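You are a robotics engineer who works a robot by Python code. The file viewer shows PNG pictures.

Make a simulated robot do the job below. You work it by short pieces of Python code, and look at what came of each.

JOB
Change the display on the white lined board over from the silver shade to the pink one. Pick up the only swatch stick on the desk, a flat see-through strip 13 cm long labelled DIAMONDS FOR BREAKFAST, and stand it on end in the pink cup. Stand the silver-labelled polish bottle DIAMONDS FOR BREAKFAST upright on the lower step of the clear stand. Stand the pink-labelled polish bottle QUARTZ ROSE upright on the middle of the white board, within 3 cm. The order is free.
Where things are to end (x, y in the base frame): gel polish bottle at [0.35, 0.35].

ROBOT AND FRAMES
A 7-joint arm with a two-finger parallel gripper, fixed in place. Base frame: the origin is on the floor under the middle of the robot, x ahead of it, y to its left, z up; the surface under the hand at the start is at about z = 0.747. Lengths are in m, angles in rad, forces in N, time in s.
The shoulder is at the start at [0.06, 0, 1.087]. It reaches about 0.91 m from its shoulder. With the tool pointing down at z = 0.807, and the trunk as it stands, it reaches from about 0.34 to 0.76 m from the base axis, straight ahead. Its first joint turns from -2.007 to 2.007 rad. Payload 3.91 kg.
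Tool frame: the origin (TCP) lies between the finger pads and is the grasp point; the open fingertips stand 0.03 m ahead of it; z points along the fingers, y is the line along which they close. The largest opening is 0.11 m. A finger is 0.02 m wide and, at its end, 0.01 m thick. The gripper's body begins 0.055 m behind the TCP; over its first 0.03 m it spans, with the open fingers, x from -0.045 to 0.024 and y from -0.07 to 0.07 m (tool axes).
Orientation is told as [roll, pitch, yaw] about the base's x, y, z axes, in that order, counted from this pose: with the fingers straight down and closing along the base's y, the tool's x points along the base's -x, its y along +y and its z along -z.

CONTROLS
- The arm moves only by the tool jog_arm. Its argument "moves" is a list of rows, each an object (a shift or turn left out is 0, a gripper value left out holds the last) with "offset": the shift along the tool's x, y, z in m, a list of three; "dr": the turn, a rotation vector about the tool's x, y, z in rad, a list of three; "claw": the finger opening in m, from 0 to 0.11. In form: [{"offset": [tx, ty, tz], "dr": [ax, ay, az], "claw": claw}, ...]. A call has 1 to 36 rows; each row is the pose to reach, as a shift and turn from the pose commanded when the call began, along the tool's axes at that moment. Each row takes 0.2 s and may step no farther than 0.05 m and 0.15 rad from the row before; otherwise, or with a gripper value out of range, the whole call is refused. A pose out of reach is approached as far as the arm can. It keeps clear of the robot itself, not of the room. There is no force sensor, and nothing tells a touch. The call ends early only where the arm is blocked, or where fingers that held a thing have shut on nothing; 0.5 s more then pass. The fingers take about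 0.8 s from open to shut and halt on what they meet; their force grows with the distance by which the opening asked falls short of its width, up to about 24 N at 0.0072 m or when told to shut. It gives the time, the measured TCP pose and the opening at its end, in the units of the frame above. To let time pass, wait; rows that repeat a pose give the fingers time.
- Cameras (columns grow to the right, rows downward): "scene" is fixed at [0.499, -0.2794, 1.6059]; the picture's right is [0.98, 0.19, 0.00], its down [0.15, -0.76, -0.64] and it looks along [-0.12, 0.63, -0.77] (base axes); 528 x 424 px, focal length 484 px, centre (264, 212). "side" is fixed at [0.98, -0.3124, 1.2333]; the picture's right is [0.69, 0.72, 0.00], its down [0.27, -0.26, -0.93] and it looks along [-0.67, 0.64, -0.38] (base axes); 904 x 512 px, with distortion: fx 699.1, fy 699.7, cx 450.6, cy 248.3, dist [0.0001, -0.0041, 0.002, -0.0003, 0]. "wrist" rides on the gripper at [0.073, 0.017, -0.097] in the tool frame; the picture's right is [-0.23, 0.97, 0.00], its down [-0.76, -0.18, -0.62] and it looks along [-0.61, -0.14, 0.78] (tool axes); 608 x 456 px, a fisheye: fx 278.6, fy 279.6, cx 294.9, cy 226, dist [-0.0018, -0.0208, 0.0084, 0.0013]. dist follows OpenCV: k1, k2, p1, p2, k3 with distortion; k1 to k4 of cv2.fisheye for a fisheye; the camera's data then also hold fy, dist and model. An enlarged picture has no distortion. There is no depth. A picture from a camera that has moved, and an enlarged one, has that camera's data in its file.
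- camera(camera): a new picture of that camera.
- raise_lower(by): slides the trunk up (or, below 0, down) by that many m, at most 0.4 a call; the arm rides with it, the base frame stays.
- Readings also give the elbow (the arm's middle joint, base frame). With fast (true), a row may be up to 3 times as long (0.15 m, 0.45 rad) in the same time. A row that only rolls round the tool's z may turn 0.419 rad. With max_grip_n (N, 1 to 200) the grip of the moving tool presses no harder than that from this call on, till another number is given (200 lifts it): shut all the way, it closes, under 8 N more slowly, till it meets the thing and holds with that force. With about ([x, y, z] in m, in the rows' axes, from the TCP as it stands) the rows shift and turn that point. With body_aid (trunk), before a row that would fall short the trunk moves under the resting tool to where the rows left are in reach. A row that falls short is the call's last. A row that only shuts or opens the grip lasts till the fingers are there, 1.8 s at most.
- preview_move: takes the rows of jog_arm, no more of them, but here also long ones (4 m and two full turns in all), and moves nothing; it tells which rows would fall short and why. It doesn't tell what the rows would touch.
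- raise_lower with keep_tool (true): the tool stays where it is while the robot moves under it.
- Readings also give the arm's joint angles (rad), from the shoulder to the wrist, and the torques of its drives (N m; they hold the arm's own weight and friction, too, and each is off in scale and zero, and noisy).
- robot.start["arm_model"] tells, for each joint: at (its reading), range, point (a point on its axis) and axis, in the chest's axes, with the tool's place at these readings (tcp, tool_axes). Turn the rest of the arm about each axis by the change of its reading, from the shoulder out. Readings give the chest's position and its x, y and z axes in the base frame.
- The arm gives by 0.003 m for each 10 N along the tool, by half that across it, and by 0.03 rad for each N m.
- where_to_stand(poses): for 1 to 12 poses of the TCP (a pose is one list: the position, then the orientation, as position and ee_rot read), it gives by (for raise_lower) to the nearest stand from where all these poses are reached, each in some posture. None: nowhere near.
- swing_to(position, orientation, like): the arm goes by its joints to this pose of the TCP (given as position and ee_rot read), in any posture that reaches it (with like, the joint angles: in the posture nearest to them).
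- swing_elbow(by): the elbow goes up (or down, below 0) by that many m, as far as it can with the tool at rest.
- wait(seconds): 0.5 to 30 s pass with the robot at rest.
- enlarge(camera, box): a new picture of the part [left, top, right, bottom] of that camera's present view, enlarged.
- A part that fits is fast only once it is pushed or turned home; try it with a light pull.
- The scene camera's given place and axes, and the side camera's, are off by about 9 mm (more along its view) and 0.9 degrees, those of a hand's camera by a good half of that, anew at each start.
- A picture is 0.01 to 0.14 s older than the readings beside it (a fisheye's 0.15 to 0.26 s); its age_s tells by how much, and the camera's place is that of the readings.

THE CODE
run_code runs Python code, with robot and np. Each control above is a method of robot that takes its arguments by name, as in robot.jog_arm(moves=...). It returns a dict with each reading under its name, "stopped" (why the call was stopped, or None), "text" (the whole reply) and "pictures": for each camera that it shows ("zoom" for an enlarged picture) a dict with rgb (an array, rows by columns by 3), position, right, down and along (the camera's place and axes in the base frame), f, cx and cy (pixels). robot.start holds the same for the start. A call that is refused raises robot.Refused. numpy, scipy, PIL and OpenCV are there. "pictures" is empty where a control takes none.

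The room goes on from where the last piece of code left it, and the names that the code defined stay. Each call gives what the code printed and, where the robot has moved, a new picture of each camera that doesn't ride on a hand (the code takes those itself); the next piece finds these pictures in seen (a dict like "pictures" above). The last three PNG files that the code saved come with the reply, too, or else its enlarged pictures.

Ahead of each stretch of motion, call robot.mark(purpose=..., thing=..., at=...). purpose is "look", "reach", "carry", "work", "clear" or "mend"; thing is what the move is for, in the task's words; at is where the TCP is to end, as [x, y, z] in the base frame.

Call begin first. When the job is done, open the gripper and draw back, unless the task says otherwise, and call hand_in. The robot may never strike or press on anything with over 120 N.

Request:
begin()

```text
The code runs in /workdir/runs/start0.
time: 0.0
position: [0.268, 0.3136, 1.1187]
ee_rot: [0.0, 0.0, 0.0]
finger_gap: 0.1102
joint angles: [-1.07, 0.152, -0.098, 2.002, 0.017, 0.988, 0.963]
joint torques: [-0.09, -9.48, -0.08, -8.24, -0.06, -0.07, 0.03]
elbow: [0.1092, 0.0824, 1.4638]
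trunk travel left (down, up): [-0.672, 0.318]
chest position: [-0.0006, 0.0009, 1.0862]
chest axes: [[1.0, 0.0, -0.0001], [0.0, 1.0, -0.0001], [0.0001, 0.0001, 1.0]]
at 0 s; pictures: scene, side
```

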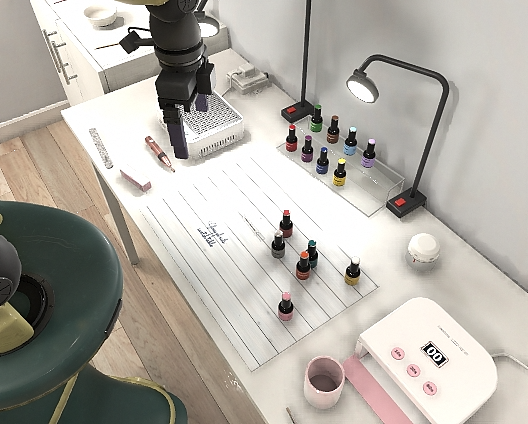

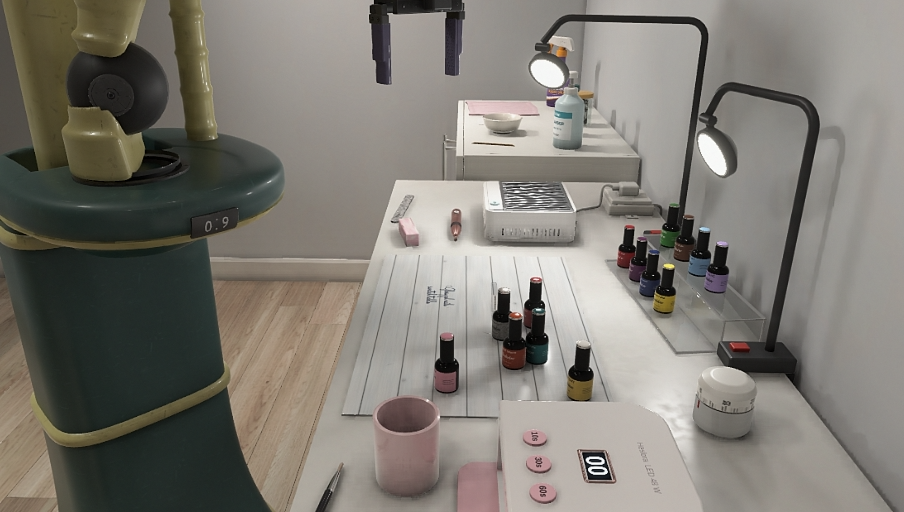

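```python
print(robot.start.keys())
print(robot.start['text'])
print(robot.start['arm_model'])
from PIL import Image
def save(p,n): Image.fromarray(p['rgb']).save(n)
r=robot.enlarge(camera='scene',box=[220,190,380,330]); z1=r['pictures']['zoom']; save(z1,'a.png'); print({k:v for k,v in z1.items() if k!='rgb'}, z1['rgb'].shape)
r=robot.enlarge(camera='side',box=[420,260,620,410]); z2=r['pictures']['zoom']; save(z2,'b.png'); print({k:v for k,v in z2.items() if k!='rgb'}, z2['rgb'].shape)
r=robot.camera(camera='wrist'); w0=r['pictures']['wrist']; save(w0,'c.png'); print({k:v for k,v in w0.items() if k!='rgb'})
```

```text
dict_keys(['stopped', 'text', 'time', 'position', 'ee_rot', 'finger_gap', 'joint angles', 'joint torques', 'elbow', 'trunk travel left (down, up)', 'chest position', 'chest axes', 'pictures', 'arm_model'])
time: 0.0
position: [0.268, 0.3136, 1.1187]
ee_rot: [0.0, 0.0, 0.0]
finger_gap: 0.1102
joint angles: [-1.07, 0.152, -0.098, 2.002, 0.017, 0.988, 0.963]
joint torques: [-0.09, -9.48, -0.08, -8.24, -0.06, -0.07, 0.03]
elbow: [0.1092, 0.0824, 1.4638]
trunk travel left (down, up): [-0.672, 0.318]
chest position: [-0.0006, 0.0009, 1.0862]
chest axes: [[1.0, 0.0, -0.0001], [0.0, 1.0, -0.0001], [0.0001, 0.0001, 1.0]]
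{'at': [-1.06936, 0.15237, -0.09791, 2.00154, 0.0171, 0.98873, 0.96342], 'range': [[-1.95477, 1.95477], [-0.31416, 2.70526], [-2.56563, 2.56563], [0.03491, 2.56563], [-2.86234, 2.86234], [-2.00713, 2.00713], [-3.00197, 3.00197]], 'point': [[0.0599, -0.0001, -0.0998], [0.0599, -0.0001, 0.0002], [0.0684, 0.0154, 0.1154], [0.1091, 0.0822, 0.3786], [0.1679, 0.1678, 0.3551], [0.2689, 0.3131, 0.2387], [0.269, 0.313, 0.1687]], 'axis': [[0.0001, 0.0001, -1.0], [-0.8769, 0.4806, -0.0001], [0.0728, 0.133, 0.9884], [-0.8263, 0.563, -0.0149], [0.4771, 0.6857, -0.5498], [-0.8211, 0.5708, -0.0006], [0.0005, -0.0003, -1.0]], 'slides': [False, False, False, False, False, False, False], 'tcp': [0.2691, 0.313, 0.0337], 'tool_axes': [[-1.0, 0.0001, -0.0005], [0.0001, 1.0, -0.0003], [0.0005, -0.0003, -1.0]]}
{'position': array([ 0.499 , -0.2794,  1.6059]), 'right': array([0.9814, 0.192 , 0.    ]), 'down': array([ 0.1477, -0.7551, -0.6387]), 'along': array([-0.1226,  0.6268, -0.7694]), 'f': 1465.4, 'cx': 155.0, 'cy': 66.6, 'age_s': 0.079} (424, 528, 3)
{'position': array([ 0.98  , -0.3124,  1.2333]), 'right': array([0.6895, 0.7243, 0.    ]), 'down': array([ 0.2742, -0.261 , -0.9256]), 'along': array([-0.6704,  0.6382, -0.3785]), 'f': 2394.2, 'cx': 214.1, 'cy': -39.8, 'age_s': 0.094} (513, 904, 3)
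{'position': array([0.1962, 0.3305, 1.217 ]), 'right': array([ 2.280e-01,  9.736e-01, -8.000e-04]), 'down': array([ 0.7614, -0.1778,  0.6234]), 'along': array([ 0.6069, -0.1427, -0.7819]), 'f': 278.6, 'cx': 294.9, 'cy': 226.0, 'fy': 279.6, 'dist': array([-0.0018, -0.0208,  0.0084,  0.0013]), 'model': 'fisheye', 'age_s': 0.207}
at 0 s; pictures: a.png, b.png, c.png
```

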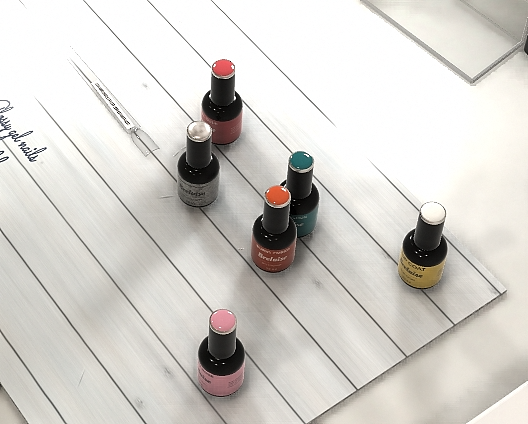

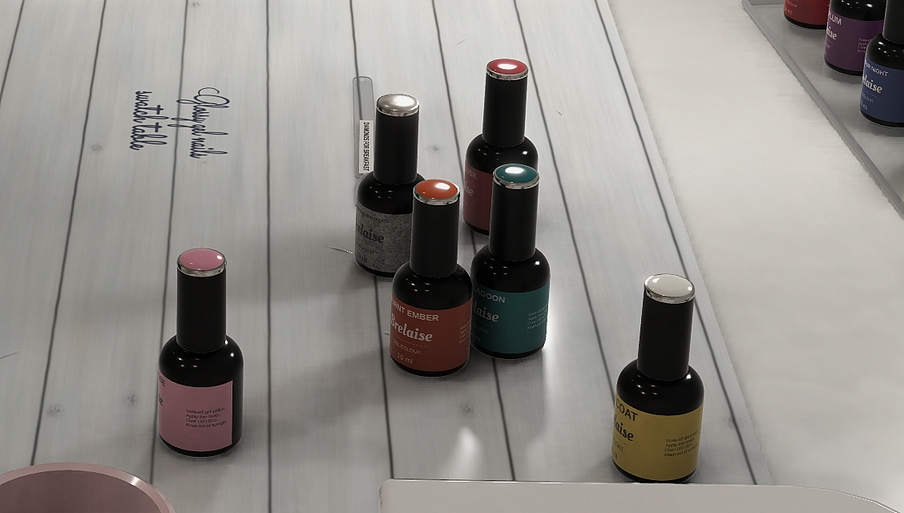

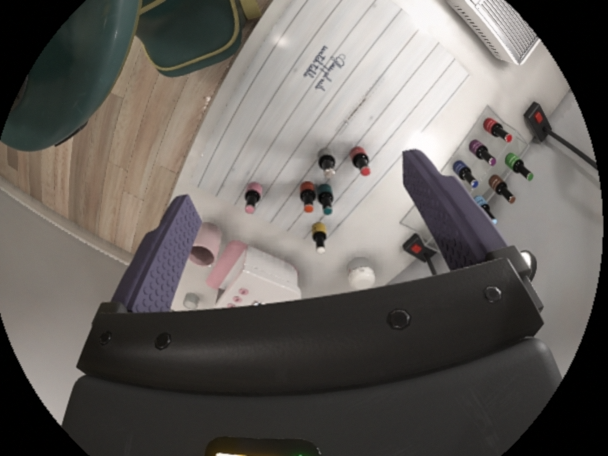

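```python
import cv2
def zoom(cam,box,n=None):
    z=robot.enlarge(camera=cam,box=list(box))['pictures']['zoom']
    if n: save(z,n)
    return z
za=zoom('scene',[232,202,312,266],'a.png')
zb=zoom('scene',[250,275,330,339],'b.png')
zc=zoom('wrist',[225,135,385,255],'c.png')
for z in (za,zb,zc): print({k:v for k,v in z.items() if k!='rgb'}, z['rgb'].shape)
```

```text
{'position': array([ 0.499 , -0.2794,  1.6059]), 'right': array([0.9814, 0.192 , 0.    ]), 'down': array([ 0.1477, -0.7551, -0.6387]), 'along': array([-0.1226,  0.6268, -0.7694]), 'f': 3193.6, 'cx': 211.2, 'cy': 66.8, 'age_s': 0.079} (424, 528, 3)
{'position': array([ 0.499 , -0.2794,  1.6059]), 'right': array([0.9814, 0.192 , 0.    ]), 'down': array([ 0.1477, -0.7551, -0.6387]), 'along': array([-0.1226,  0.6268, -0.7694]), 'f': 3193.6, 'cx': 92.4, 'cy': -415.0, 'age_s': 0.079} (424, 528, 3)
{'position': array([0.1962, 0.3305, 1.217 ]), 'right': array([ 2.280e-01,  9.736e-01, -8.000e-04]), 'down': array([ 0.7614, -0.1778,  0.6234]), 'along': array([ 0.6069, -0.1427, -0.7819]), 'f': 988.8, 'cx': 263.0, 'cy': 424.0, 'age_s': 0.207} (608, 608, 3)
at 0 s; pictures: a.png, b.png, c.png
```

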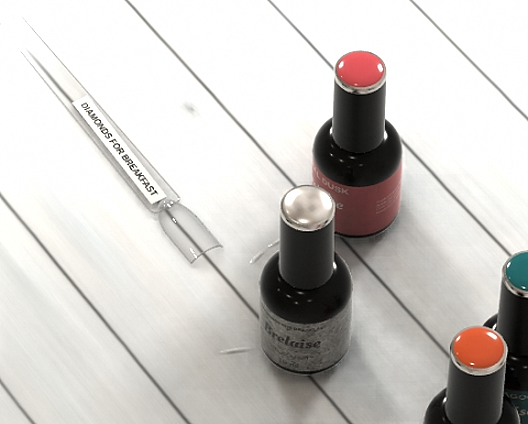

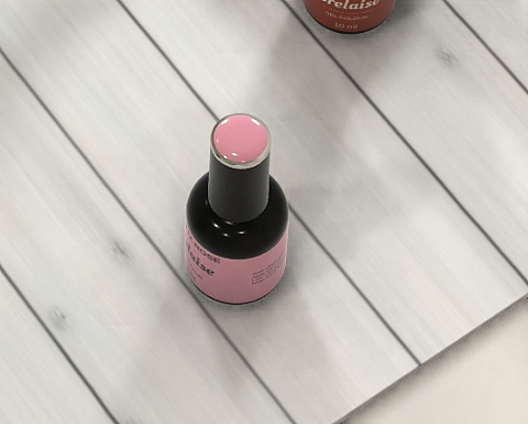

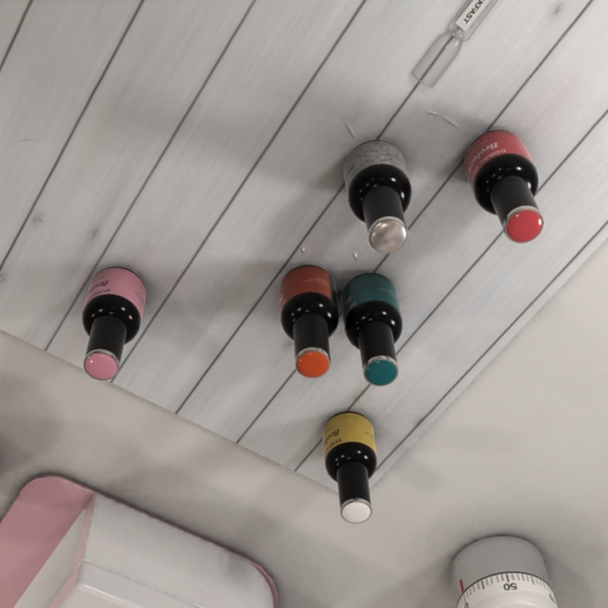

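```python
zs1=zoom('scene',[270,95,430,225],'a.png')
zs2=zoom('side',[590,190,810,380],'b.png')
zs3=zoom('wrist',[290,50,400,160],'c.png')
for z in (zs1,zs2,zs3): print({k:v for k,v in z.items() if k!='rgb'}, z['rgb'].shape)
```

```text
{'position': array([ 0.499 , -0.2794,  1.6059]), 'right': array([0.9814, 0.192 , 0.    ]), 'down': array([ 0.1477, -0.7551, -0.6387]), 'along': array([-0.1226,  0.6268, -0.7694]), 'f': 1578.2, 'cx': -16.5, 'cy': 381.6, 'age_s': 0.079} (424, 528, 3)
{'position': array([ 0.98  , -0.3124,  1.2333]), 'right': array([0.6895, 0.7243, 0.    ]), 'down': array([ 0.2742, -0.261 , -0.9256]), 'along': array([-0.6704,  0.6382, -0.3785]), 'f': 1886.1, 'cx': -221.5, 'cy': 158.3, 'age_s': 0.094} (513, 904, 3)
{'position': array([0.1962, 0.3305, 1.217 ]), 'right': array([ 2.280e-01,  9.736e-01, -8.000e-04]), 'down': array([ 0.7614, -0.1778,  0.6234]), 'along': array([ 0.6069, -0.1427, -0.7819]), 'f': 1126.1, 'cx': 52.0, 'cy': 878.7, 'age_s': 0.207} (608, 608, 3)
at 0 s; pictures: a.png, b.png, c.png
```

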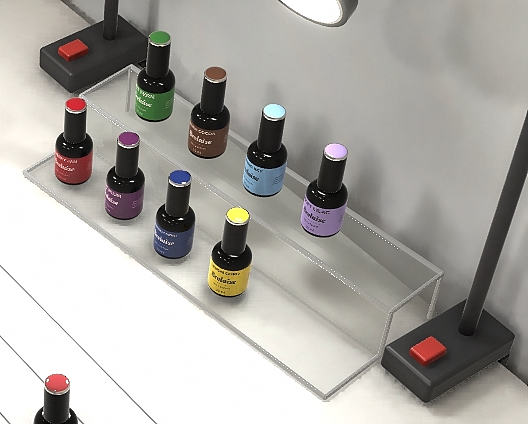

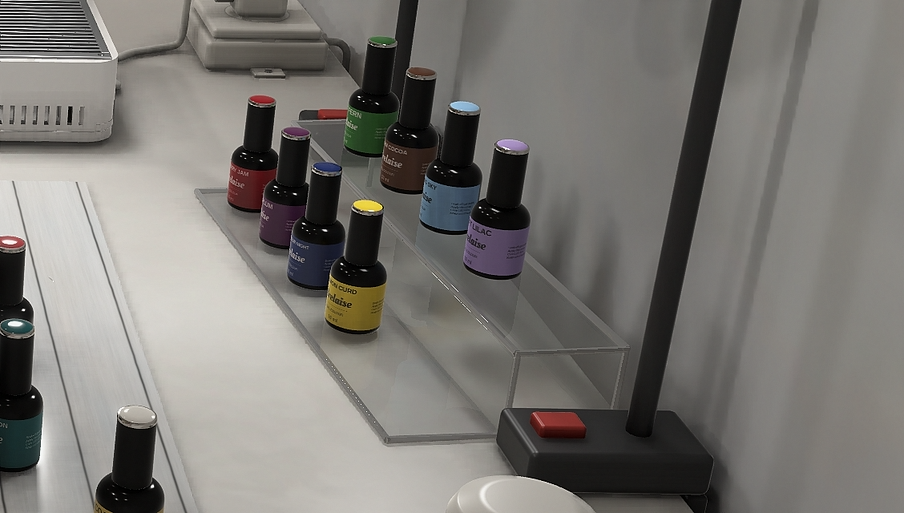

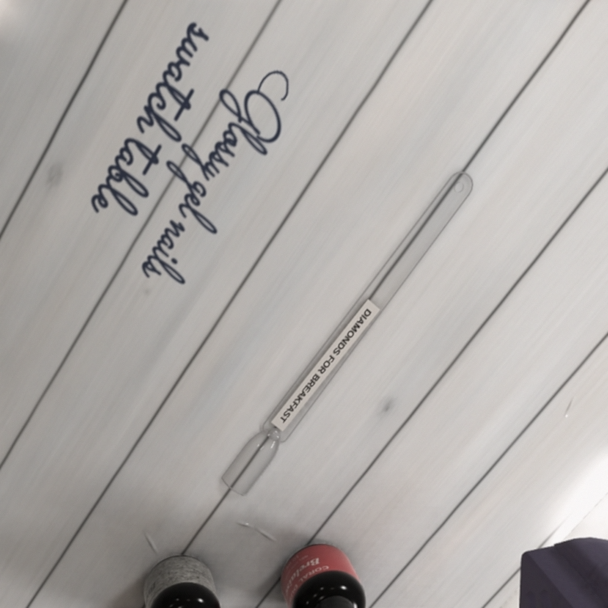

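```python
from scipy.spatial.transform import Rotation as Rot
from scipy.optimize import least_squares
def nrm(z,u,v): return np.array([(u-z['cx'])/z['f'],(v-z['cy'])/z['f']])
def camRC(z):
    R=np.array([z['right'],z['down'],z['along']]).T
    U,S,Vt=np.linalg.svd(R); return U@Vt, np.array(z['position'])
def ray(z,u,v):
    R,C=camRC(z); n=nrm(z,u,v); d=R@np.array([n[0],n[1],1]); return C,d/np.linalg.norm(d)
def tri(rs):
    A=np.zeros((3,3));b=np.zeros(3)
    for C,d in rs:
        M=np.eye(3)-np.outer(d,d);A+=M;b+=M@C
    p=np.linalg.solve(A,b)
    return p,[round(float(np.linalg.norm(np.cross(p-C,d)))*1000,1) for C,d in rs]
def onz(r,z): C,d=r; return C+d*(z-C[2])/d[2]
obs={
'coral':[(z1,223.5,67),(z2,507,66),(zc,524,225)],
'silver':[(z1,199,130),(z2,397.5,102),(zc,387.5,235.5)],
'teal':[(z1,300.5,160),(z2,516.5,173),(zc,380.5,372)],
'orange':[(z1,277.5,194.5),(z2,436.5,189),(zc,313,363)],
'top':[(z1,433,212),(z2,669,286),(zc,355.5,511.5)],
'pink':[(z1,222.5,319.5),(z2,202,259),(zc,100,365)],
'red':[(zs1,75,104),(zs2,262,100)],
'plum':[(zs1,128,138.5),(zs2,296,132)],
'blue':[(zs1,180,177),(zs2,327,168)],
'yellow':[(zs1,238,215),(zs2,368,206)],
'green':[(zs1,159,37),(zs2,382,41)],
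'brown':[(zs1,215,73),(zs2,422,72)],
'sky':[(zs1,273,111),(zs2,464,106)],
'lilac':[(zs1,336,150),(zs2,512,145)],
}
np.set_printoptions(precision=4,suppress=True)
P0={}
for k,o in obs.items():
    p,e=tri([ray(*x) for x in o]); P0[k]=p; print(k,p,e)
zd=zoom('scene',[130,140,400,390],'a.png')
ze=zoom('side',[330,235,630,505],'b.png')
zf=zoom('wrist',[390,90,550,260],'c.png')
for z in (zd,ze,zf): print({k:v for k,v in z.items() if k in('f','cx','cy')}, z['rgb'].shape)
```

```text
coral [0.4193 0.3881 0.8167] [12.1, 5.8, 8.8]
silver [0.4119 0.3292 0.8164] [11.5, 6.5, 7.7]
teal [0.4839 0.3151 0.818 ] [10.6, 5.5, 7.2]
orange [0.4721 0.284  0.8177] [10.0, 5.8, 6.7]
top [0.5736 0.2877 0.8192] [9.3, 4.7, 6.5]
pink [0.4514 0.1832 0.8183] [8.8, 6.6, 4.6]
red [0.3931 0.6491 0.8226] [7.4, 7.4]
plum [0.4377 0.6169 0.8231] [7.0, 7.0]
blue [0.4801 0.582  0.8232] [6.4, 6.4]
yellow [0.5248 0.5495 0.8241] [6.2, 6.2]
green [0.4489 0.6846 0.8664] [7.0, 7.0]
brown [0.4942 0.6499 0.867 ] [6.9, 6.9]
sky [0.5388 0.6143 0.8679] [6.6, 6.6]
lilac [0.5844 0.5797 0.8684] [5.7, 5.7]
{'f': 820.7, 'cx': 262.3, 'cy': 122.1} (424, 528, 3)
{'f': 1331.3, 'cx': 395.8, 'cy': 25.4} (513, 904, 3)
{'f': 511.6, 'cx': -182.9, 'cy': 468.4} (608, 608, 3)
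at 0 s; pictures: a.png, b.png, c.png
```

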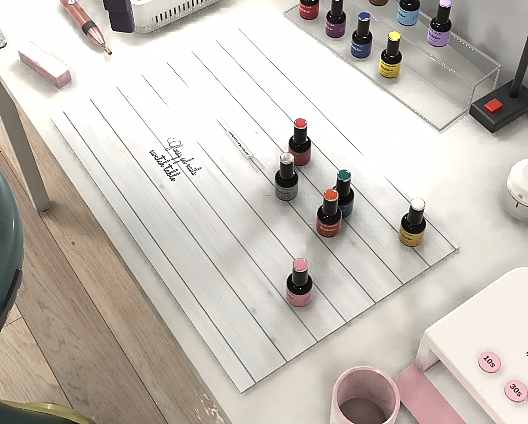

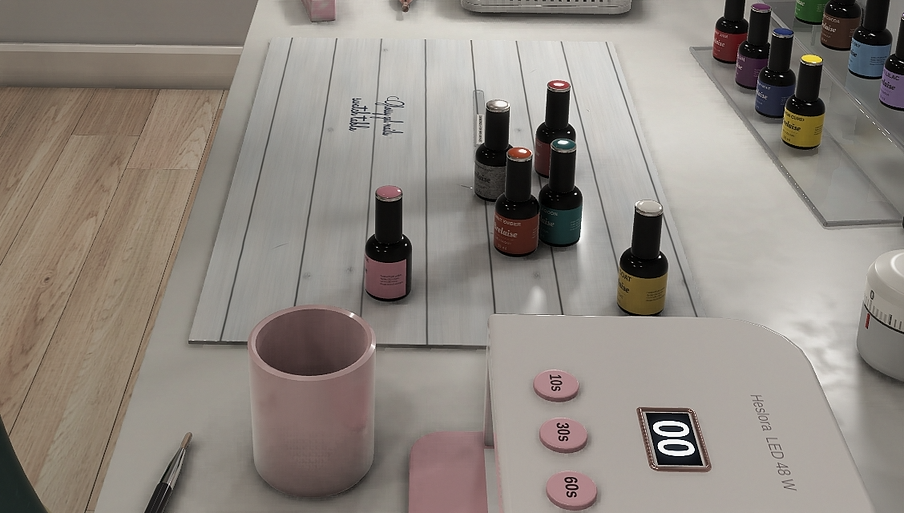

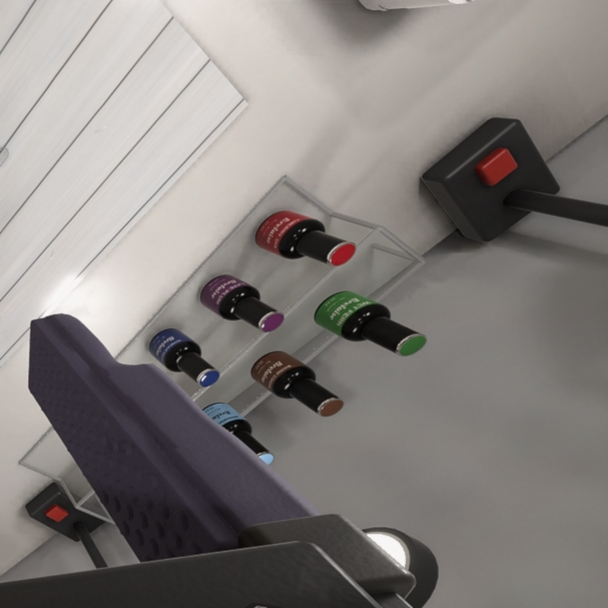

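```python
zg1=zoom('scene',[140,70,240,165],'a.png')
zg2=zoom('side',[340,0,500,95],'b.png')
zg3=zoom('wrist',[100,130,540,330],'c.png')
for z in (zg1,zg2,zg3): print({k:v for k,v in z.items() if k in('f','cx','cy')}, z['rgb'].shape)
def proj(z,p):
    R,C=camRC(z); q=R.T@(np.array(p)-C); return np.array([z['f']*q[0]/q[2]+z['cx'],z['f']*q[1]/q[2]+z['cy']])
T=np.array(robot.start['position'])
for s in (-1,1):
    for dx in (-.01,.01):
        for dy in (0.055,0.065):
            p=T+[dx,s*dy,-0.03]
            print(s,dx,dy,[proj(z,p).round(1) for z in (zg1,zg2,zg3)])
```

```text
{'f': 2159.6, 'cx': 594.3, 'cy': 633.8} (424, 528, 3)
{'f': 3763.9, 'cx': 616.7, 'cy': 1338.8} (513, 904, 3)
{'f': 271.3, 'cx': 245.6, 'cy': 297.0} (608, 608, 3)
-1 -0.01 0.055 [array([218.1, 318.9]), array([265.6, 450.6]), array([143.3, 260.1])]
-1 -0.01 0.065 [array([209.5, 337.8]), array([232.7, 455.2]), array([126.6, 263.7])]
-1 0.01 0.055 [array([272.5, 326.2]), array([318.7, 460.4]), array([158.8, 288.7])]
-1 0.01 0.065 [array([264.3, 345.3]), array([285.6, 465.2]), array([143.2, 291.7])]
1 -0.01 0.055 [array([303.9, 129.8]), array([599. , 403.6]), array([350.7, 215.6])]
1 -0.01 0.065 [array([311. , 114.1]), array([627. , 399.7]), array([372. , 211.1])]
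1 0.01 0.055 [array([354., 136.]), array([652.8, 412.1]), array([350.4, 251.1])]
1 0.01 0.065 [array([360.8, 120.2]), array([680.8, 408. ]), array([369.9, 247.2])]
at 0 s; pictures: a.png, b.png, c.png
```

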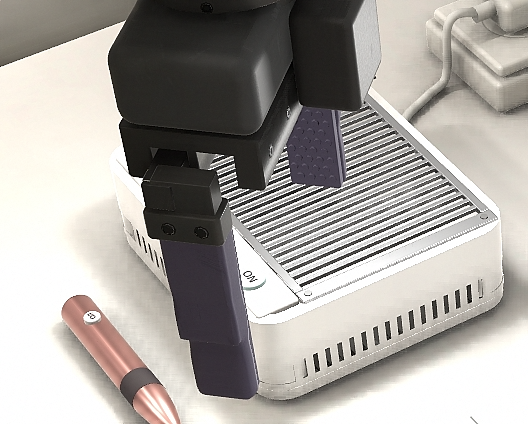

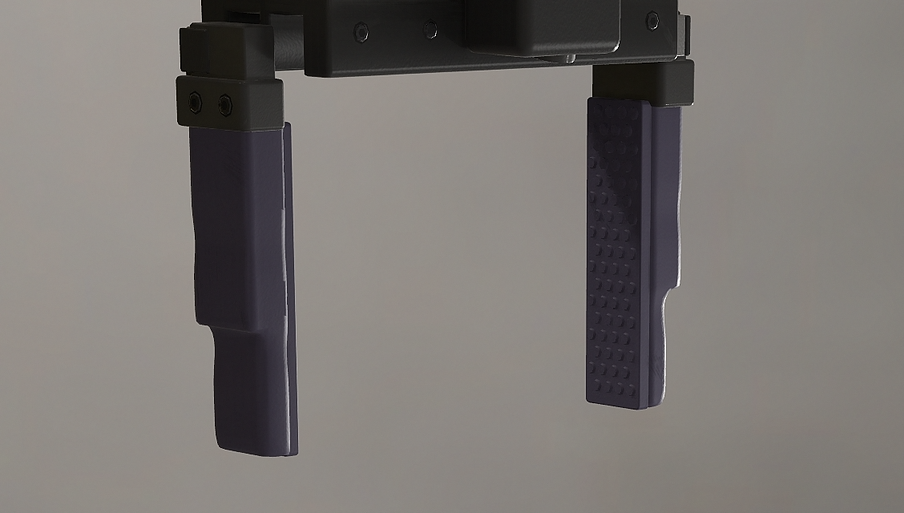

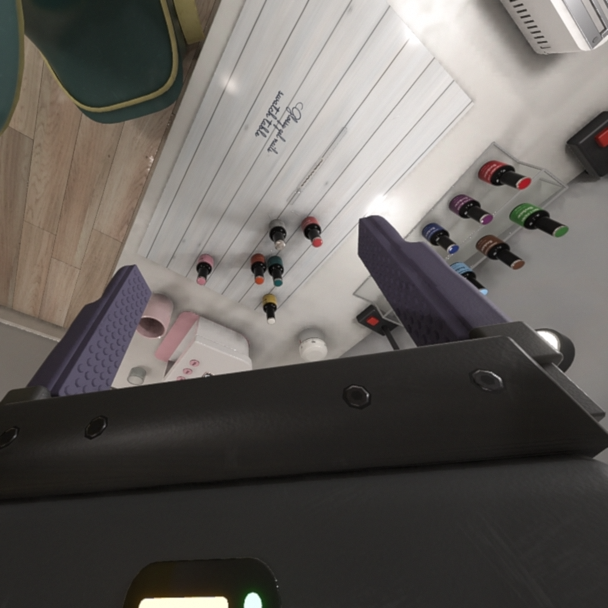

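```python
def mosaic(items,name,tile=300,cols=3):
    # items: (cam,u,v,half) in full picture pixels
    outs=[];zs=[]
    for cam,u,v,h in items:
        z=zoom(cam,[int(u-h),int(v-h),int(u+h),int(v+h)])
        H,W=z['rgb'].shape[:2]; s=min(H,W); x0=(W-s)//2; y0=(H-s)//2
        im=cv2.resize(z['rgb'][y0:y0+s,x0:x0+s],(tile,tile),interpolation=cv2.INTER_AREA)
        k=tile/s; i=len(outs); ox=(i%cols)*tile; oy=(i//cols)*tile
        zz=dict(z); zz['f']=z['f']*k; zz['cx']=(z['cx']-x0)*k+ox; zz['cy']=(z['cy']-y0)*k+oy; zz['cam']=cam
        outs.append(im); zs.append(zz)
    rows=(len(outs)+cols-1)//cols
    M=np.zeros((rows*tile,cols*tile,3),np.uint8)
    for i,im in enumerate(outs): M[(i//cols)*tile:(i//cols+1)*tile,(i%cols)*tile:(i%cols+1)*tile]=im
    Image.fromarray(M).save(name); return zs
mA=mosaic([('scene',141,210,20),('scene',252,371,20),('scene',380,287,20),('side',383,255,20),('side',561,257,20),('side',342,414,20)],'a.png')
mB=mosaic([('wrist',195,205,25),('wrist',405,165,25),('wrist',472,74,22),('wrist',318,247,22),('wrist',190,183,22),('wrist',402,222,22)],'b.png')
mC=mosaic([('scene',369,217,20),('side',677,352,20),('scene',277,148,20),('side',607,260,20),('wrist',487,106,20),('scene',324,381,35)],'c.png')
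```

```text
at 0 s; pictures: a.png, b.png, c.png
```

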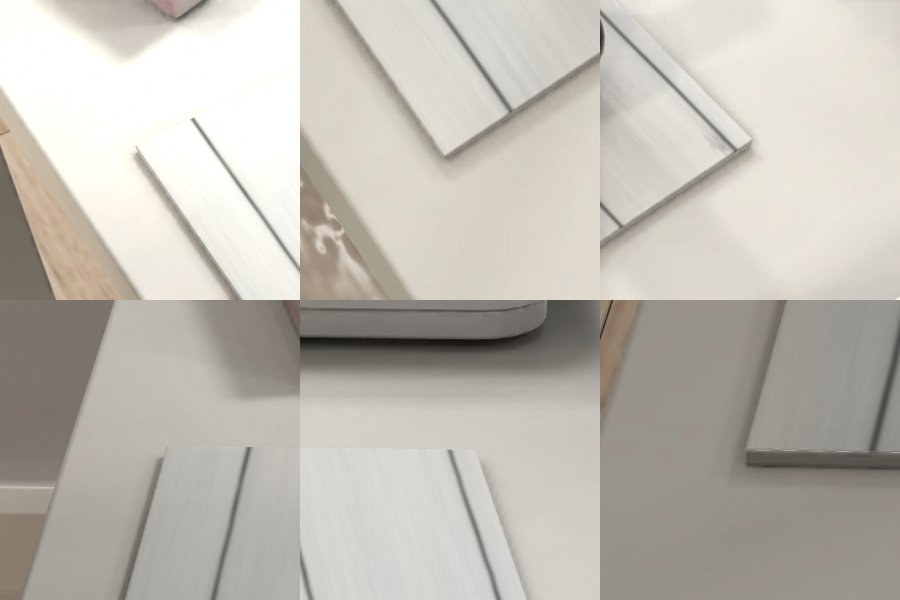

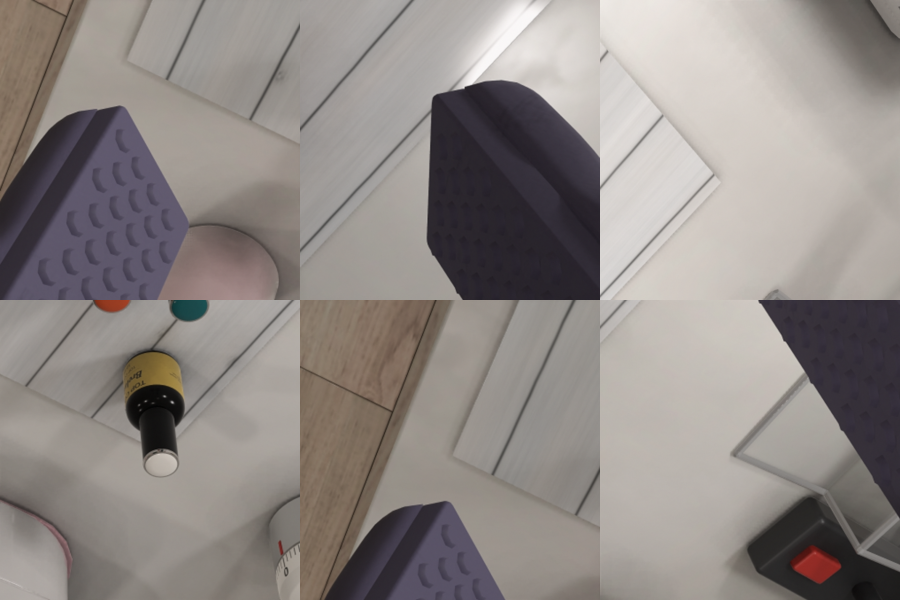

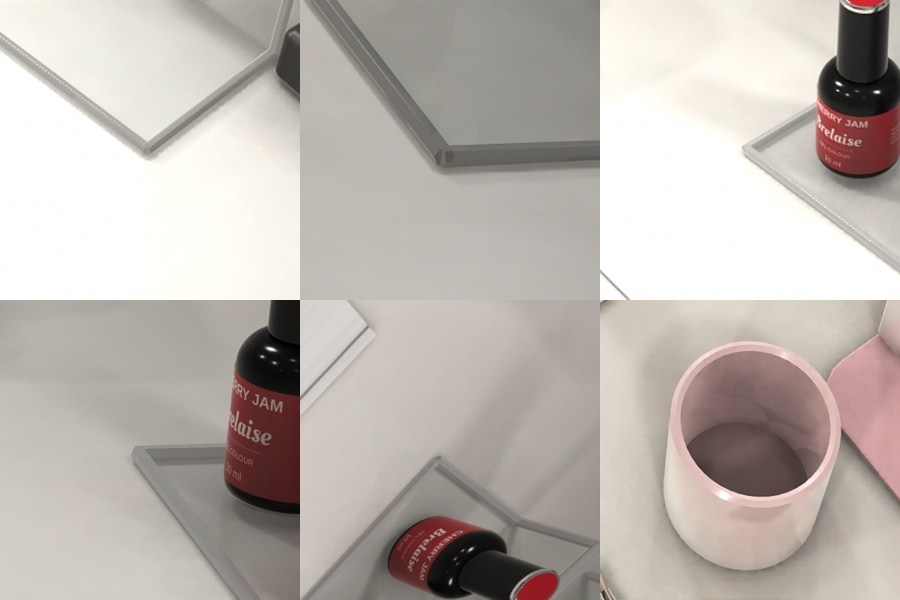

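```python
def camname(z):
    p=np.array(z['position'])
    if np.linalg.norm(p-[0.499,-0.2794,1.6059])<1e-3: return 'scene'
    if np.linalg.norm(p-[0.98,-0.3124,1.2333])<1e-3: return 'side'
    return 'wrist'
for k,uv in dict(red=(342,253),plum=(272,322),blue=(209,379),green=(413,345),brown=(331,408)).items():
    if len(obs[k])==2: obs[k].append((zf,)+uv)
obs['B1']=[(mA[0],137,146),(mA[3],165,447)]
obs['B2']=[(mA[1],446,154),(mA[5],747,449),(mB[4],453,455)]
obs['B3']=[(mA[2],751,140)]
obs['B4']=[(mA[4],475,450),(mB[2],720,183)]
obs['S1']=[(mC[0],148,149),(mC[1],442,154),(mB[5],734,455)]
obs['S2']=[(mC[2],743,148),(mC[3],134,450),(mC[4],438,458)]
T0=T.copy()
fixed=[]
def F(s,dx): return T0+[dx,s*0.055,-0.03]
fixed+=[(F(1,-.01),zg2,586.5,402.5),(F(1,.01),zg2,640,409),(F(-1,.01),zg2,298.5,455),
 (F(1,-.01),zg1,291,183.5),(F(1,.01),zg1,341,188),
 (F(-1,-.01),mB[0],122,105),(F(-1,.01),mB[0],190,226),(F(1,-.01),mB[1],433,95),(F(1,.01),mB[1],427,243)]
CAMS=['scene','side','wrist']
corr={c:np.zeros(6) for c in CAMS}
def camRC2(z,cr=None):
    cr=corr if cr is None else cr
    R,C=camRC(z); c=cr[camname(z)]
    return R@Rot.from_rotvec(c[:3]).as_matrix(), C+R@c[3:]
def ray2(z,u,v):
    R,C=camRC2(z); n=nrm(z,u,v); d=R@np.array([n[0],n[1],1]); return C,d/np.linalg.norm(d)
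def proj2(z,p,cr=None):
    R,C=camRC2(z,cr); q=R.T@(np.array(p)-C); return np.array([z['f']*q[0]/q[2]+z['cx'],z['f']*q[1]/q[2]+z['cy']])
groups=[['coral','silver','teal','orange','top','pink'],['red','plum','blue','yellow'],['green','brown','sky','lilac'],['B1','B2','B3','B4'],['S1','S2']]
def BA(zprior=0.003,verbose=True):
    global corr,P
    keys=list(obs)
    x0=[np.zeros(18)]
    for k in keys:
        rs=[ray2(*o) for o in obs[k]]
        x0.append(tri(rs)[0] if len(rs)>1 else onz(rs[0],0.747))
    x0=np.concatenate(x0)
    def unpack(x): return {c:x[6*i:6*i+6] for i,c in enumerate(CAMS)},{k:x[18+3*i:21+3*i] for i,k in enumerate(keys)}
    def err(z,p,u,v,cr):
        R,C=camRC2(z,cr); q=R.T@(p-C); return (q[:2]/q[2]-nrm(z,u,v))*q[2]*q[2]/np.linalg.norm(q)
    def res(x):
        cr,Pp=unpack(x); r=[]
        for c in CAMS:
            s=0.55 if c=='wrist' else 1
            r+=list(cr[c][:3]/(0.010*s)); r+=list(cr[c][3:]/(np.array([.005,.005,.009])*s))
        for k in keys:
            for z,u,v in obs[k]: r+=list(err(z,Pp[k],u,v,cr)/0.0006)
        for p,z,u,v in fixed: r+=list(err(z,p,u,v,cr)/0.0008)
        for g in groups:
            zs=np.array([Pp[k][2] for k in g]); r+=list((zs-zs.mean())/0.0004)
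        r.append((np.mean([Pp[k][2] for k in groups[3]])-0.747)/zprior)
        return np.array(r)
    s=least_squares(res,x0,loss='soft_l1')
    corr,P=unpack(s.x)
    if verbose:
        for c in CAMS: print(c,np.degrees(corr[c][:3]).round(2),(corr[c][3:]*1000).round(1))
        for k in keys: print(k,P[k],[(np.linalg.norm(err(z,P[k],u,v,corr))*1000).round(1) for z,u,v in obs[k]])
        print([ (camname(z),(err(z,p,u,v,corr)*1000).round(1)) for p,z,u,v in fixed])
        cov=np.linalg.inv(s.jac.T@s.jac); i=keys.index('silver'); print('sd',np.sqrt(np.diag(cov))[18+3*i:21+3*i])
BA(0.05)
B=[P['B%d'%i] for i in (1,2,3,4)]; print(np.mean(B,0),[np.linalg.norm(B[i]-B[i-1]) for i in range(4)])
```

```text
scene [ 0.72 -0.06  0.94] [ 2.6 -8.6  4.8]
side [ 0.2   0.42 -0.22] [-2.6  2.2  8.4]
wrist [-0.18  0.18 -0.39] [ 0.1 -3.6  9. ]
coral [0.4178 0.3943 0.8227] [np.float64(0.2), np.float64(0.2), np.float64(0.1)]
silver [0.4099 0.3363 0.8226] [np.float64(0.2), np.float64(0.1), np.float64(0.1)]
teal [0.481  0.3227 0.8227] [np.float64(0.3), np.float64(0.3), np.float64(0.2)]
orange [0.4691 0.2921 0.8226] [np.float64(0.1), np.float64(0.1), np.float64(0.1)]
top [0.5699 0.2958 0.8226] [np.float64(0.1), np.float64(0.0), np.float64(0.1)]
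pink [0.448  0.1932 0.8227] [np.float64(0.1), np.float64(0.3), np.float64(0.3)]
red [0.3893 0.6732 0.8232] [np.float64(0.1), np.float64(0.3), np.float64(0.4)]
plum [0.4342 0.6401 0.8232] [np.float64(0.1), np.float64(0.0), np.float64(0.1)]
blue [0.477  0.6041 0.8233] [np.float64(0.1), np.float64(0.3), np.float64(0.5)]
yellow [0.5216 0.5711 0.8233] [np.float64(0.1), np.float64(0.2)]
green [0.447  0.7061 0.8688] [np.float64(0.1), np.float64(0.4), np.float64(0.0)]
brown [0.4925 0.6702 0.8689] [np.float64(0.3), np.float64(0.3), np.float64(0.2)]
sky [0.5369 0.6346 0.8689] [np.float64(0.2), np.float64(0.3)]
lilac [0.5825 0.5991 0.869 ] [np.float64(0.3), np.float64(0.3)]
B1 [0.0691 0.4034 0.7516] [np.float64(0.3), np.float64(0.3)]
B2 [0.405  0.0683 0.7514] [np.float64(0.3), np.float64(0.0), np.float64(0.3)]
B3 [0.6292 0.2915 0.7515] [np.float64(0.0)]
B4 [0.2933 0.6278 0.7515] [np.float64(0.1), np.float64(0.1)]
S1 [0.5982 0.4727 0.7513] [np.float64(0.2), np.float64(0.2), np.float64(0.1)]
S2 [0.3499 0.6694 0.7513] [np.float64(0.2), np.float64(0.0), np.float64(0.2)]
[('side', array([-0.4, -0.3])), ('side', array([-0.1,  0.2])), ('side', array([1., 0.])), ('scene', array([-0.1, -0.3])), ('scene', array([0., 0.])), ('wrist', array([ 0.2, -0.4])), ('wrist', array([ 0.4, -0.1])), ('wrist', array([-0.4, -0.3])), ('wrist', array([-0.4,  0.4]))]
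sd [0.0015 0.0012 0.002 ]
[0.3491 0.3478 0.7515] [np.float64(0.31721420067495043), np.float64(0.47446872131064843), np.float64(0.3163279313377229), np.float64(0.47533873585035696)]
at 0 s; pictures: none, as the robot has not moved
```

```python
zl1=zoom('scene',[320,40,480,225],'a.png')
zl2=zoom('side',[670,60,850,220],'b.png')
zl3=zoom('side',[340,380,480,505],'c.png')
for z in (zl1,zl2,zl3): print({k:v for k,v in z.items() if k in('f','cx','cy')}, z['rgb'].shape)
for n,uv in dict(h=(466,174),tip=(232,487),neck=(272,433),l1=(367,299),l2=(380,308),l3=(272,422),l4=(283,431),e1=(454,177),e2=(473,190)).items(): print(n,onz(ray2(zs3,*uv),0.753))
for n,uv in dict(tip=(207,256),neck=(167,208),l1=(73,103),l2=(88,94),l3=(151,205),l4=(167,196)).items(): print(n,onz(ray2(za,*uv),0.753))
```

```text
{'f': 1109.0, 'cx': -47.7, 'cy': 394.2} (424, 528, 3)
{'f': 2231.6, 'cx': -537.4, 'cy': 603.6} (513, 904, 3)
{'f': 2879.2, 'cx': 618.9, 'cy': -541.3} (513, 904, 3)
h [0.2823 0.456  0.753 ]
tip [0.3723 0.3641 0.753 ]
neck [0.3546 0.382  0.753 ]
l1 [0.3144 0.4208 0.753 ]
l2 [0.3185 0.4253 0.753 ]
l3 [0.3504 0.3825 0.753 ]
l4 [0.3548 0.3863 0.753 ]
e1 [0.2823 0.452  0.753 ]
e2 [0.2877 0.4584 0.753 ]
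tip [0.3726 0.3627 0.753 ]
neck [0.3555 0.3804 0.753 ]
l1 [0.3145 0.4202 0.753 ]
l2 [0.3188 0.4251 0.753 ]
l3 [0.3499 0.3807 0.753 ]
l4 [0.3545 0.3855 0.753 ]
at 0 s; pictures: a.png, b.png, c.png
```

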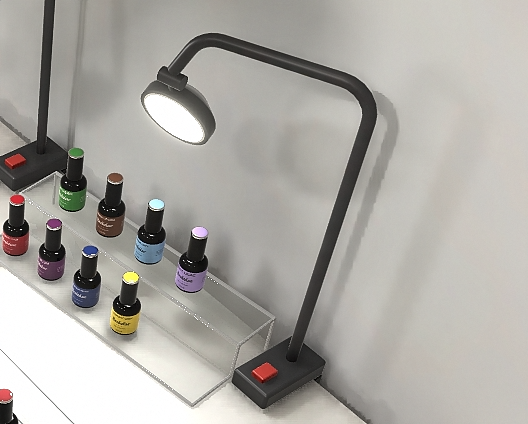

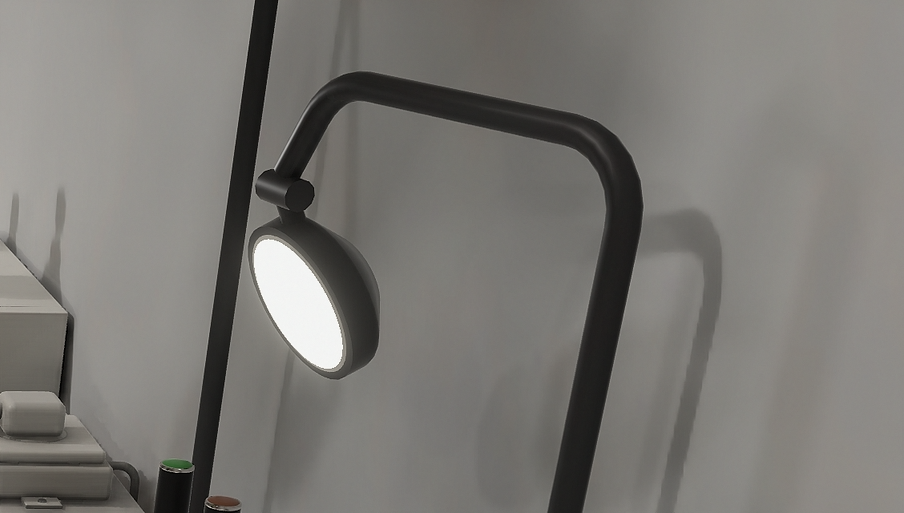

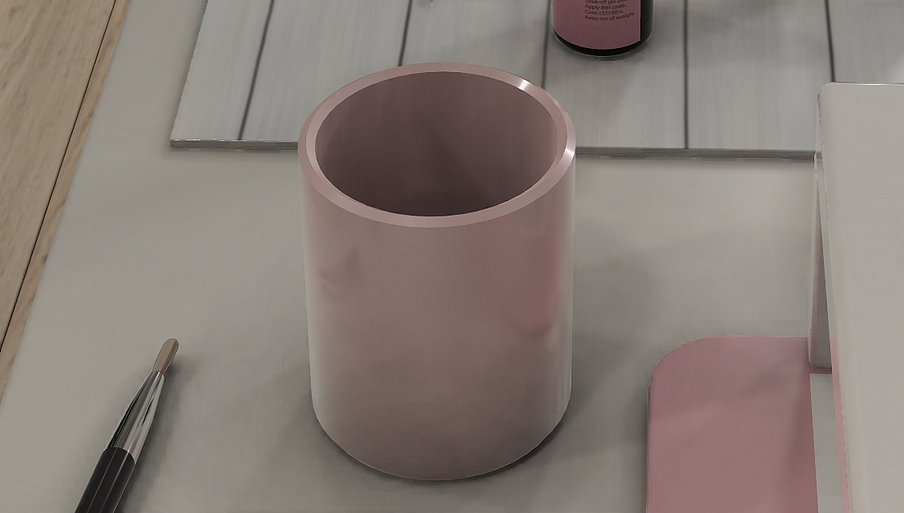

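```python
def T2(*o): 
    p,e=tri([ray2(*x) for x in o]); return p,e
L={}
for n,a,b in [('face',(173,118),(298,304)),('hinge',(172,77),(285,189)),('bend1',(208,40),(350,86)),('bend2',(362,94),(611,147))]:
    L[n],e=T2((zl1,)+a,(zl2,)+b); print(n,L[n],e)
L['base'],e=T2((zs1,468,331),(zs2,639,432)); print(L['base'],e)
print('lamp dia',np.hypot(340-258,378-225)/zl2['f']*np.dot(L['face']-zl2['position'],zl2['along']))
print('switch',T2((zs1,428,347),(zs2,558,420)))
cup,e=T2((mC[5],755,423),(zl3,437,143)); print('cup',cup,e)
d=np.dot(cup-camRC2(zl3)[1],zl3['along']); print('outer',277/zl3['f']*d,'inner',243/zl3['f']*d)
print('cup bottom front',onz(ray2(zl3,441,480),0.748))
for zz in (0.75,0.755,0.76,0.765): print(zz,np.linalg.norm((onz(ray2(mC[5],738,422),zz)-cup)[:2]))
print('upper step front corner',T2((zs1,390,313),(zs2,517,352)),'back',T2((zs1,443,271),(zs2,628,347)))
# bottle size
pk=P['pink']; d=np.dot(pk-[0,0,.02]-camRC2(z2)[1],z2['along'])
print('cap',48/z2['f']*d,'body',84/z2['f']*d)
for h in (0,0.01,0.02,0.03,0.04,0.05,0.06,0.07,0.072): print(h,proj2(z2,pk-[0,0,h]))
zq=zoom('side',[410,325,485,400],'a.png')
for h in (0,0.01,0.02,0.03,0.04,0.05,0.06,0.07,0.072): print(h,proj2(zq,pk-[0,0,h]))
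zq2=zoom('scene',[100,0,260,165],'b.png')
zq3=zoom('side',[500,0,760,240],'c.png')
```

```text
face [0.539  0.6188 0.985 ] [0.0, 0.0]
hinge [0.5315 0.6065 1.0362] [0.1, 0.1]
bend1 [0.5568 0.5964 1.083 ] [1.0, 1.0]
bend2 [0.6815 0.5393 1.0821] [1.3, 1.3]
[0.6934 0.535  0.771 ] [0.2, 0.2]
lamp dia 0.07653768801863094
switch (array([0.6645, 0.5105, 0.7752]), [0.4, 0.4])
cup [0.534  0.0566 0.8223] [0.3, 0.3]
outer 0.06557833775950249 inner 0.05752901110310146
cup bottom front [0.5562 0.0375 0.748 ]
0.75 0.02910892024620889
0.755 0.02708943057625439
0.76 0.025079156612314114
0.765 0.023080506498297654
upper step front corner (array([0.635 , 0.5196, 0.7965]), [0.7, 0.7]) back (array([0.6706, 0.5655, 0.7971]), [0.4, 0.4])
cap 0.01671762229771232 body 0.029255839020996564
0 [201.0991 258.8967]
0.01 [200.9765 284.2944]
0.02 [200.855  309.4634]
0.03 [200.7346 334.4068]
0.04 [200.6153 359.1277]
0.05 [200.497  383.6289]
0.06 [200.3798 407.9135]
0.07 [200.2636 431.9842]
0.072 [200.2405 436.7729]
0 [447.0831  72.8427]
0.01 [446.8377 123.6678]
0.02 [446.5946 174.0353]
0.03 [446.3536 223.9513]
0.04 [446.1148 273.4219]
0.05 [445.8781 322.4531]
0.06 [445.6435 371.0505]
0.07 [445.411  419.2201]
0.072 [445.3647 428.8032]
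at 0 s; pictures: a.png, b.png, c.png
```

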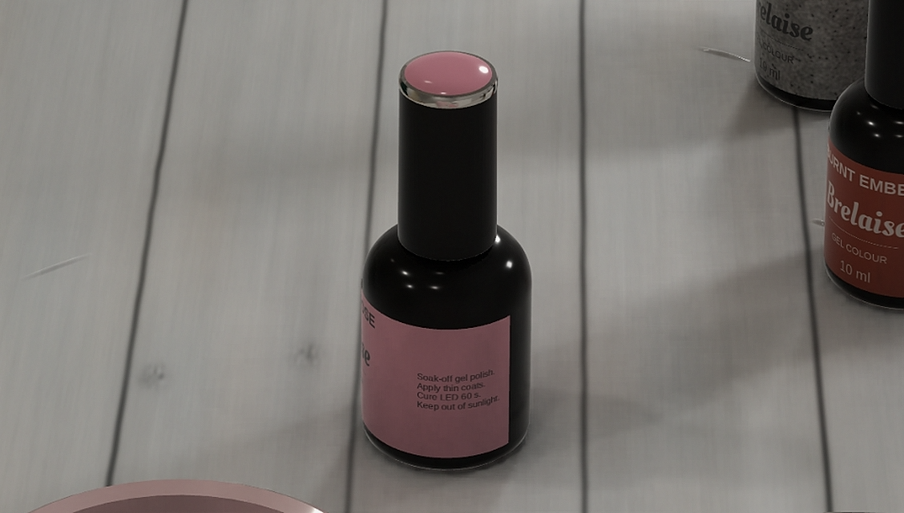

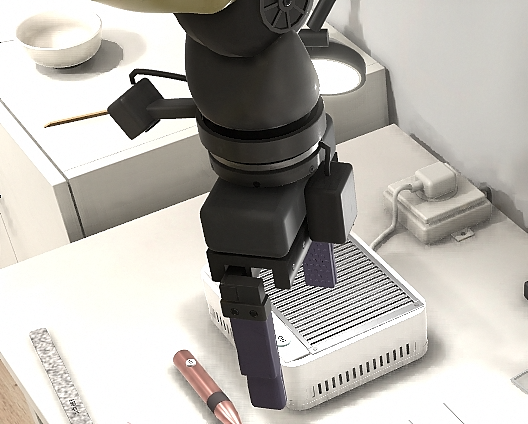

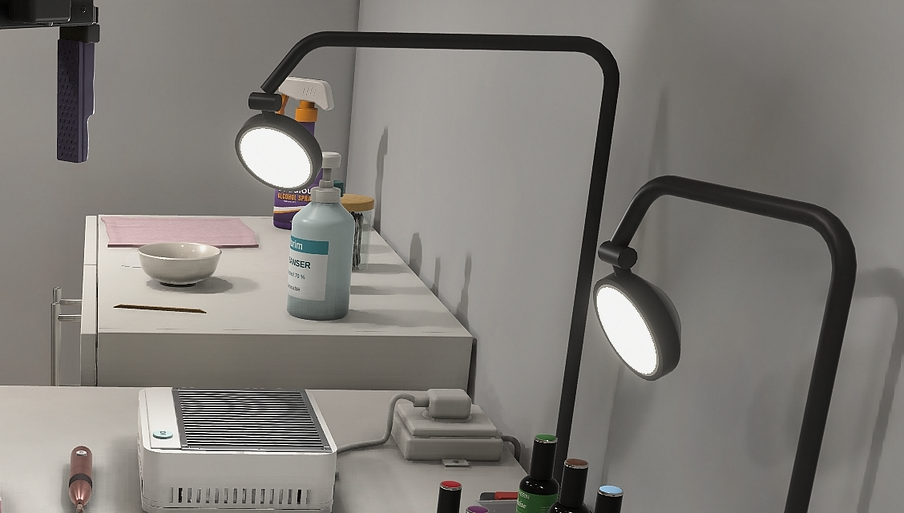

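```python
R0=np.diag([-1.,1,-1])
def ori(yaw,tilt=0):  # yaw deg; tilt deg: fingers point outward (away from the camera side)
    return Rot.from_euler('z',yaw,degrees=True).as_matrix()@Rot.from_euler('y',-tilt,degrees=True).as_matrix()@R0
def rpy(R): return Rot.from_matrix(R@R0.T).as_euler('xyz')
def fromrpy(e): return Rot.from_euler('xyz',e).as_matrix()@R0
cmd={'p':np.array([0.2688,0.3135,1.1197]),'R':R0.copy(),'g':0.11}
def torows(poses,c=None):
    c=c or cmd
    return [{'offset':[float(v) for v in c['R'].T@(p-c['p'])],'dr':[float(v) for v in Rot.from_matrix(c['R'].T@R).as_rotvec()],'claw':float(g)} for p,R,g in poses]
def smooth(t): t=np.clip(t,0,1); return t*t*(3-2*t)
def plan(pts,R1=None,g1=None,blend=0.04,v=0.04,w=0.12,rwin=(0,1),gwin=(0,1),acc=2.5,dec=3.5,c=None,Rfun=None):
    c=c or cmd
    pts=[c['p']]+[np.array(p,float) for p in pts]
    R1=c['R'] if R1 is None else R1; g1=c['g'] if g1 is None else g1
    D=[pts[0]]
    for i in range(1,len(pts)-1):
        a,b,d=pts[i-1],pts[i],pts[i+1]; la=np.linalg.norm(b-a); lb=np.linalg.norm(d-b)
        bl=blend[i-1] if hasattr(blend,'__len__') else blend
        s=b+(a-b)/la*min(bl,la*0.5); e=b+(d-b)/lb*min(bl,lb*0.5)
        D+=list(np.linspace(D[-1],s,40)[1:])
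        D+=[(1-t)**2*s+2*t*(1-t)*b+t*t*e for t in np.linspace(0,1,40)[1:]]
    D+=list(np.linspace(D[-1],pts[-1],80)[1:]); D=np.array(D)
    s=np.r_[0,np.cumsum(np.linalg.norm(np.diff(D,axis=0),axis=1)+1e-12)]; Ltot=s[-1]; s/=Ltot
    rv=Rot.from_matrix(c['R'].T@R1).as_rotvec()
    def pose(f):
        p=np.array([np.interp(f,s,D[:,k]) for k in range(3)])
        a=np.clip((f-rwin[0])/(rwin[1]-rwin[0]),0,1); a=0.5*a+0.5*smooth(a)
        R=Rfun(a) if Rfun else c['R']@Rot.from_rotvec(rv*a).as_matrix()
        return p,R,c['g']+(g1-c['g'])*np.clip((f-gwin[0])/(gwin[1]-gwin[0]),0,1)
    fs=np.linspace(0,1,300); ps=[pose(f) for f in fs]
    cost=np.r_[0,np.cumsum([max(np.linalg.norm(b[0]-a[0])/v,Rot.from_matrix(a[1].T@b[1]).magnitude()/w) for a,b in zip(ps,ps[1:])])]
    n=int(np.ceil(cost[-1]+(acc+dec)/2)); n=max(n,3)
    tt=np.linspace(0,n,n*20+1); vel=np.minimum(1,np.minimum(tt/acc,(n-tt)/dec)); cu=np.r_[0,np.cumsum((vel[1:]+vel[:-1])/2)]; cu/=cu[-1]
    return [pose(np.interp(cu[20*i]*cost[-1],cost,fs)) for i in range(1,n+1)]
LOG=[]
def go(poses,**kw):
    r=robot.jog_arm(moves=torows(poses),**kw)
    cmd['p'],cmd['R'],cmd['g']=poses[-1][0].copy(),poses[-1][1].copy(),poses[-1][2]
    LOG.append((dict(cmd),r))
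    print(len(poses),'rows; stopped:',r['stopped']); print(r['text'])
    print('cmd',cmd['p'],'err mm',((np.array(r['position'])-cmd['p'])*1000).round(1),'rot err',Rot.from_matrix(fromrpy(r['ee_rot'])@cmd['R'].T).as_rotvec())
    return r
def prev(poses): print(robot.preview_move(moves=torows(poses))['text'])
Rs=ori(50,30); print(rpy(Rs),Rs[:,2])
def cap_tcp(top,R): return np.array(top)-[0,0,0.0127]-0.017*R[:,2]
gS=cap_tcp(P['silver'],Rs); preS=gS-0.06*Rs[:,2]
rowdir=(P['yellow']-P['red']); rowdir[2]=0; sp=np.linalg.norm(rowdir)/3; rowdir/=np.linalg.norm(rowdir)
slot=P['yellow']+rowdir*0.06; print(sp,slot)
pS=cap_tcp(slot,Rs)
Rk=ori(-45.5); k=np.array([0.345,0.392,0.7815])
Rc=ori(-30,73)
prev([(preS,Rs,.045),(gS,Rs,.045),(gS+[0,0,.1],Rs,.045),(pS+[0,0,.1],Rs,.045),(pS,Rs,.045),(pS-0.08*Rs[:,2],Rs,.045),(k+[0,0,.08],Rk,.03),(k,Rk,.03),(k+[0,0,.1],Rk,.03),(np.array([0.52,0.06,0.96]),Rc,.03),(np.array([0.52,0.06,0.86]),Rc,.03)])
```

```text
[ 0.     -0.5236  0.8727] [ 0.3214  0.383  -0.866 ]
0.05569929956578698 [0.5691 0.5345 0.8233]
every row is in reach
at 0 s; pictures: scene, side
```

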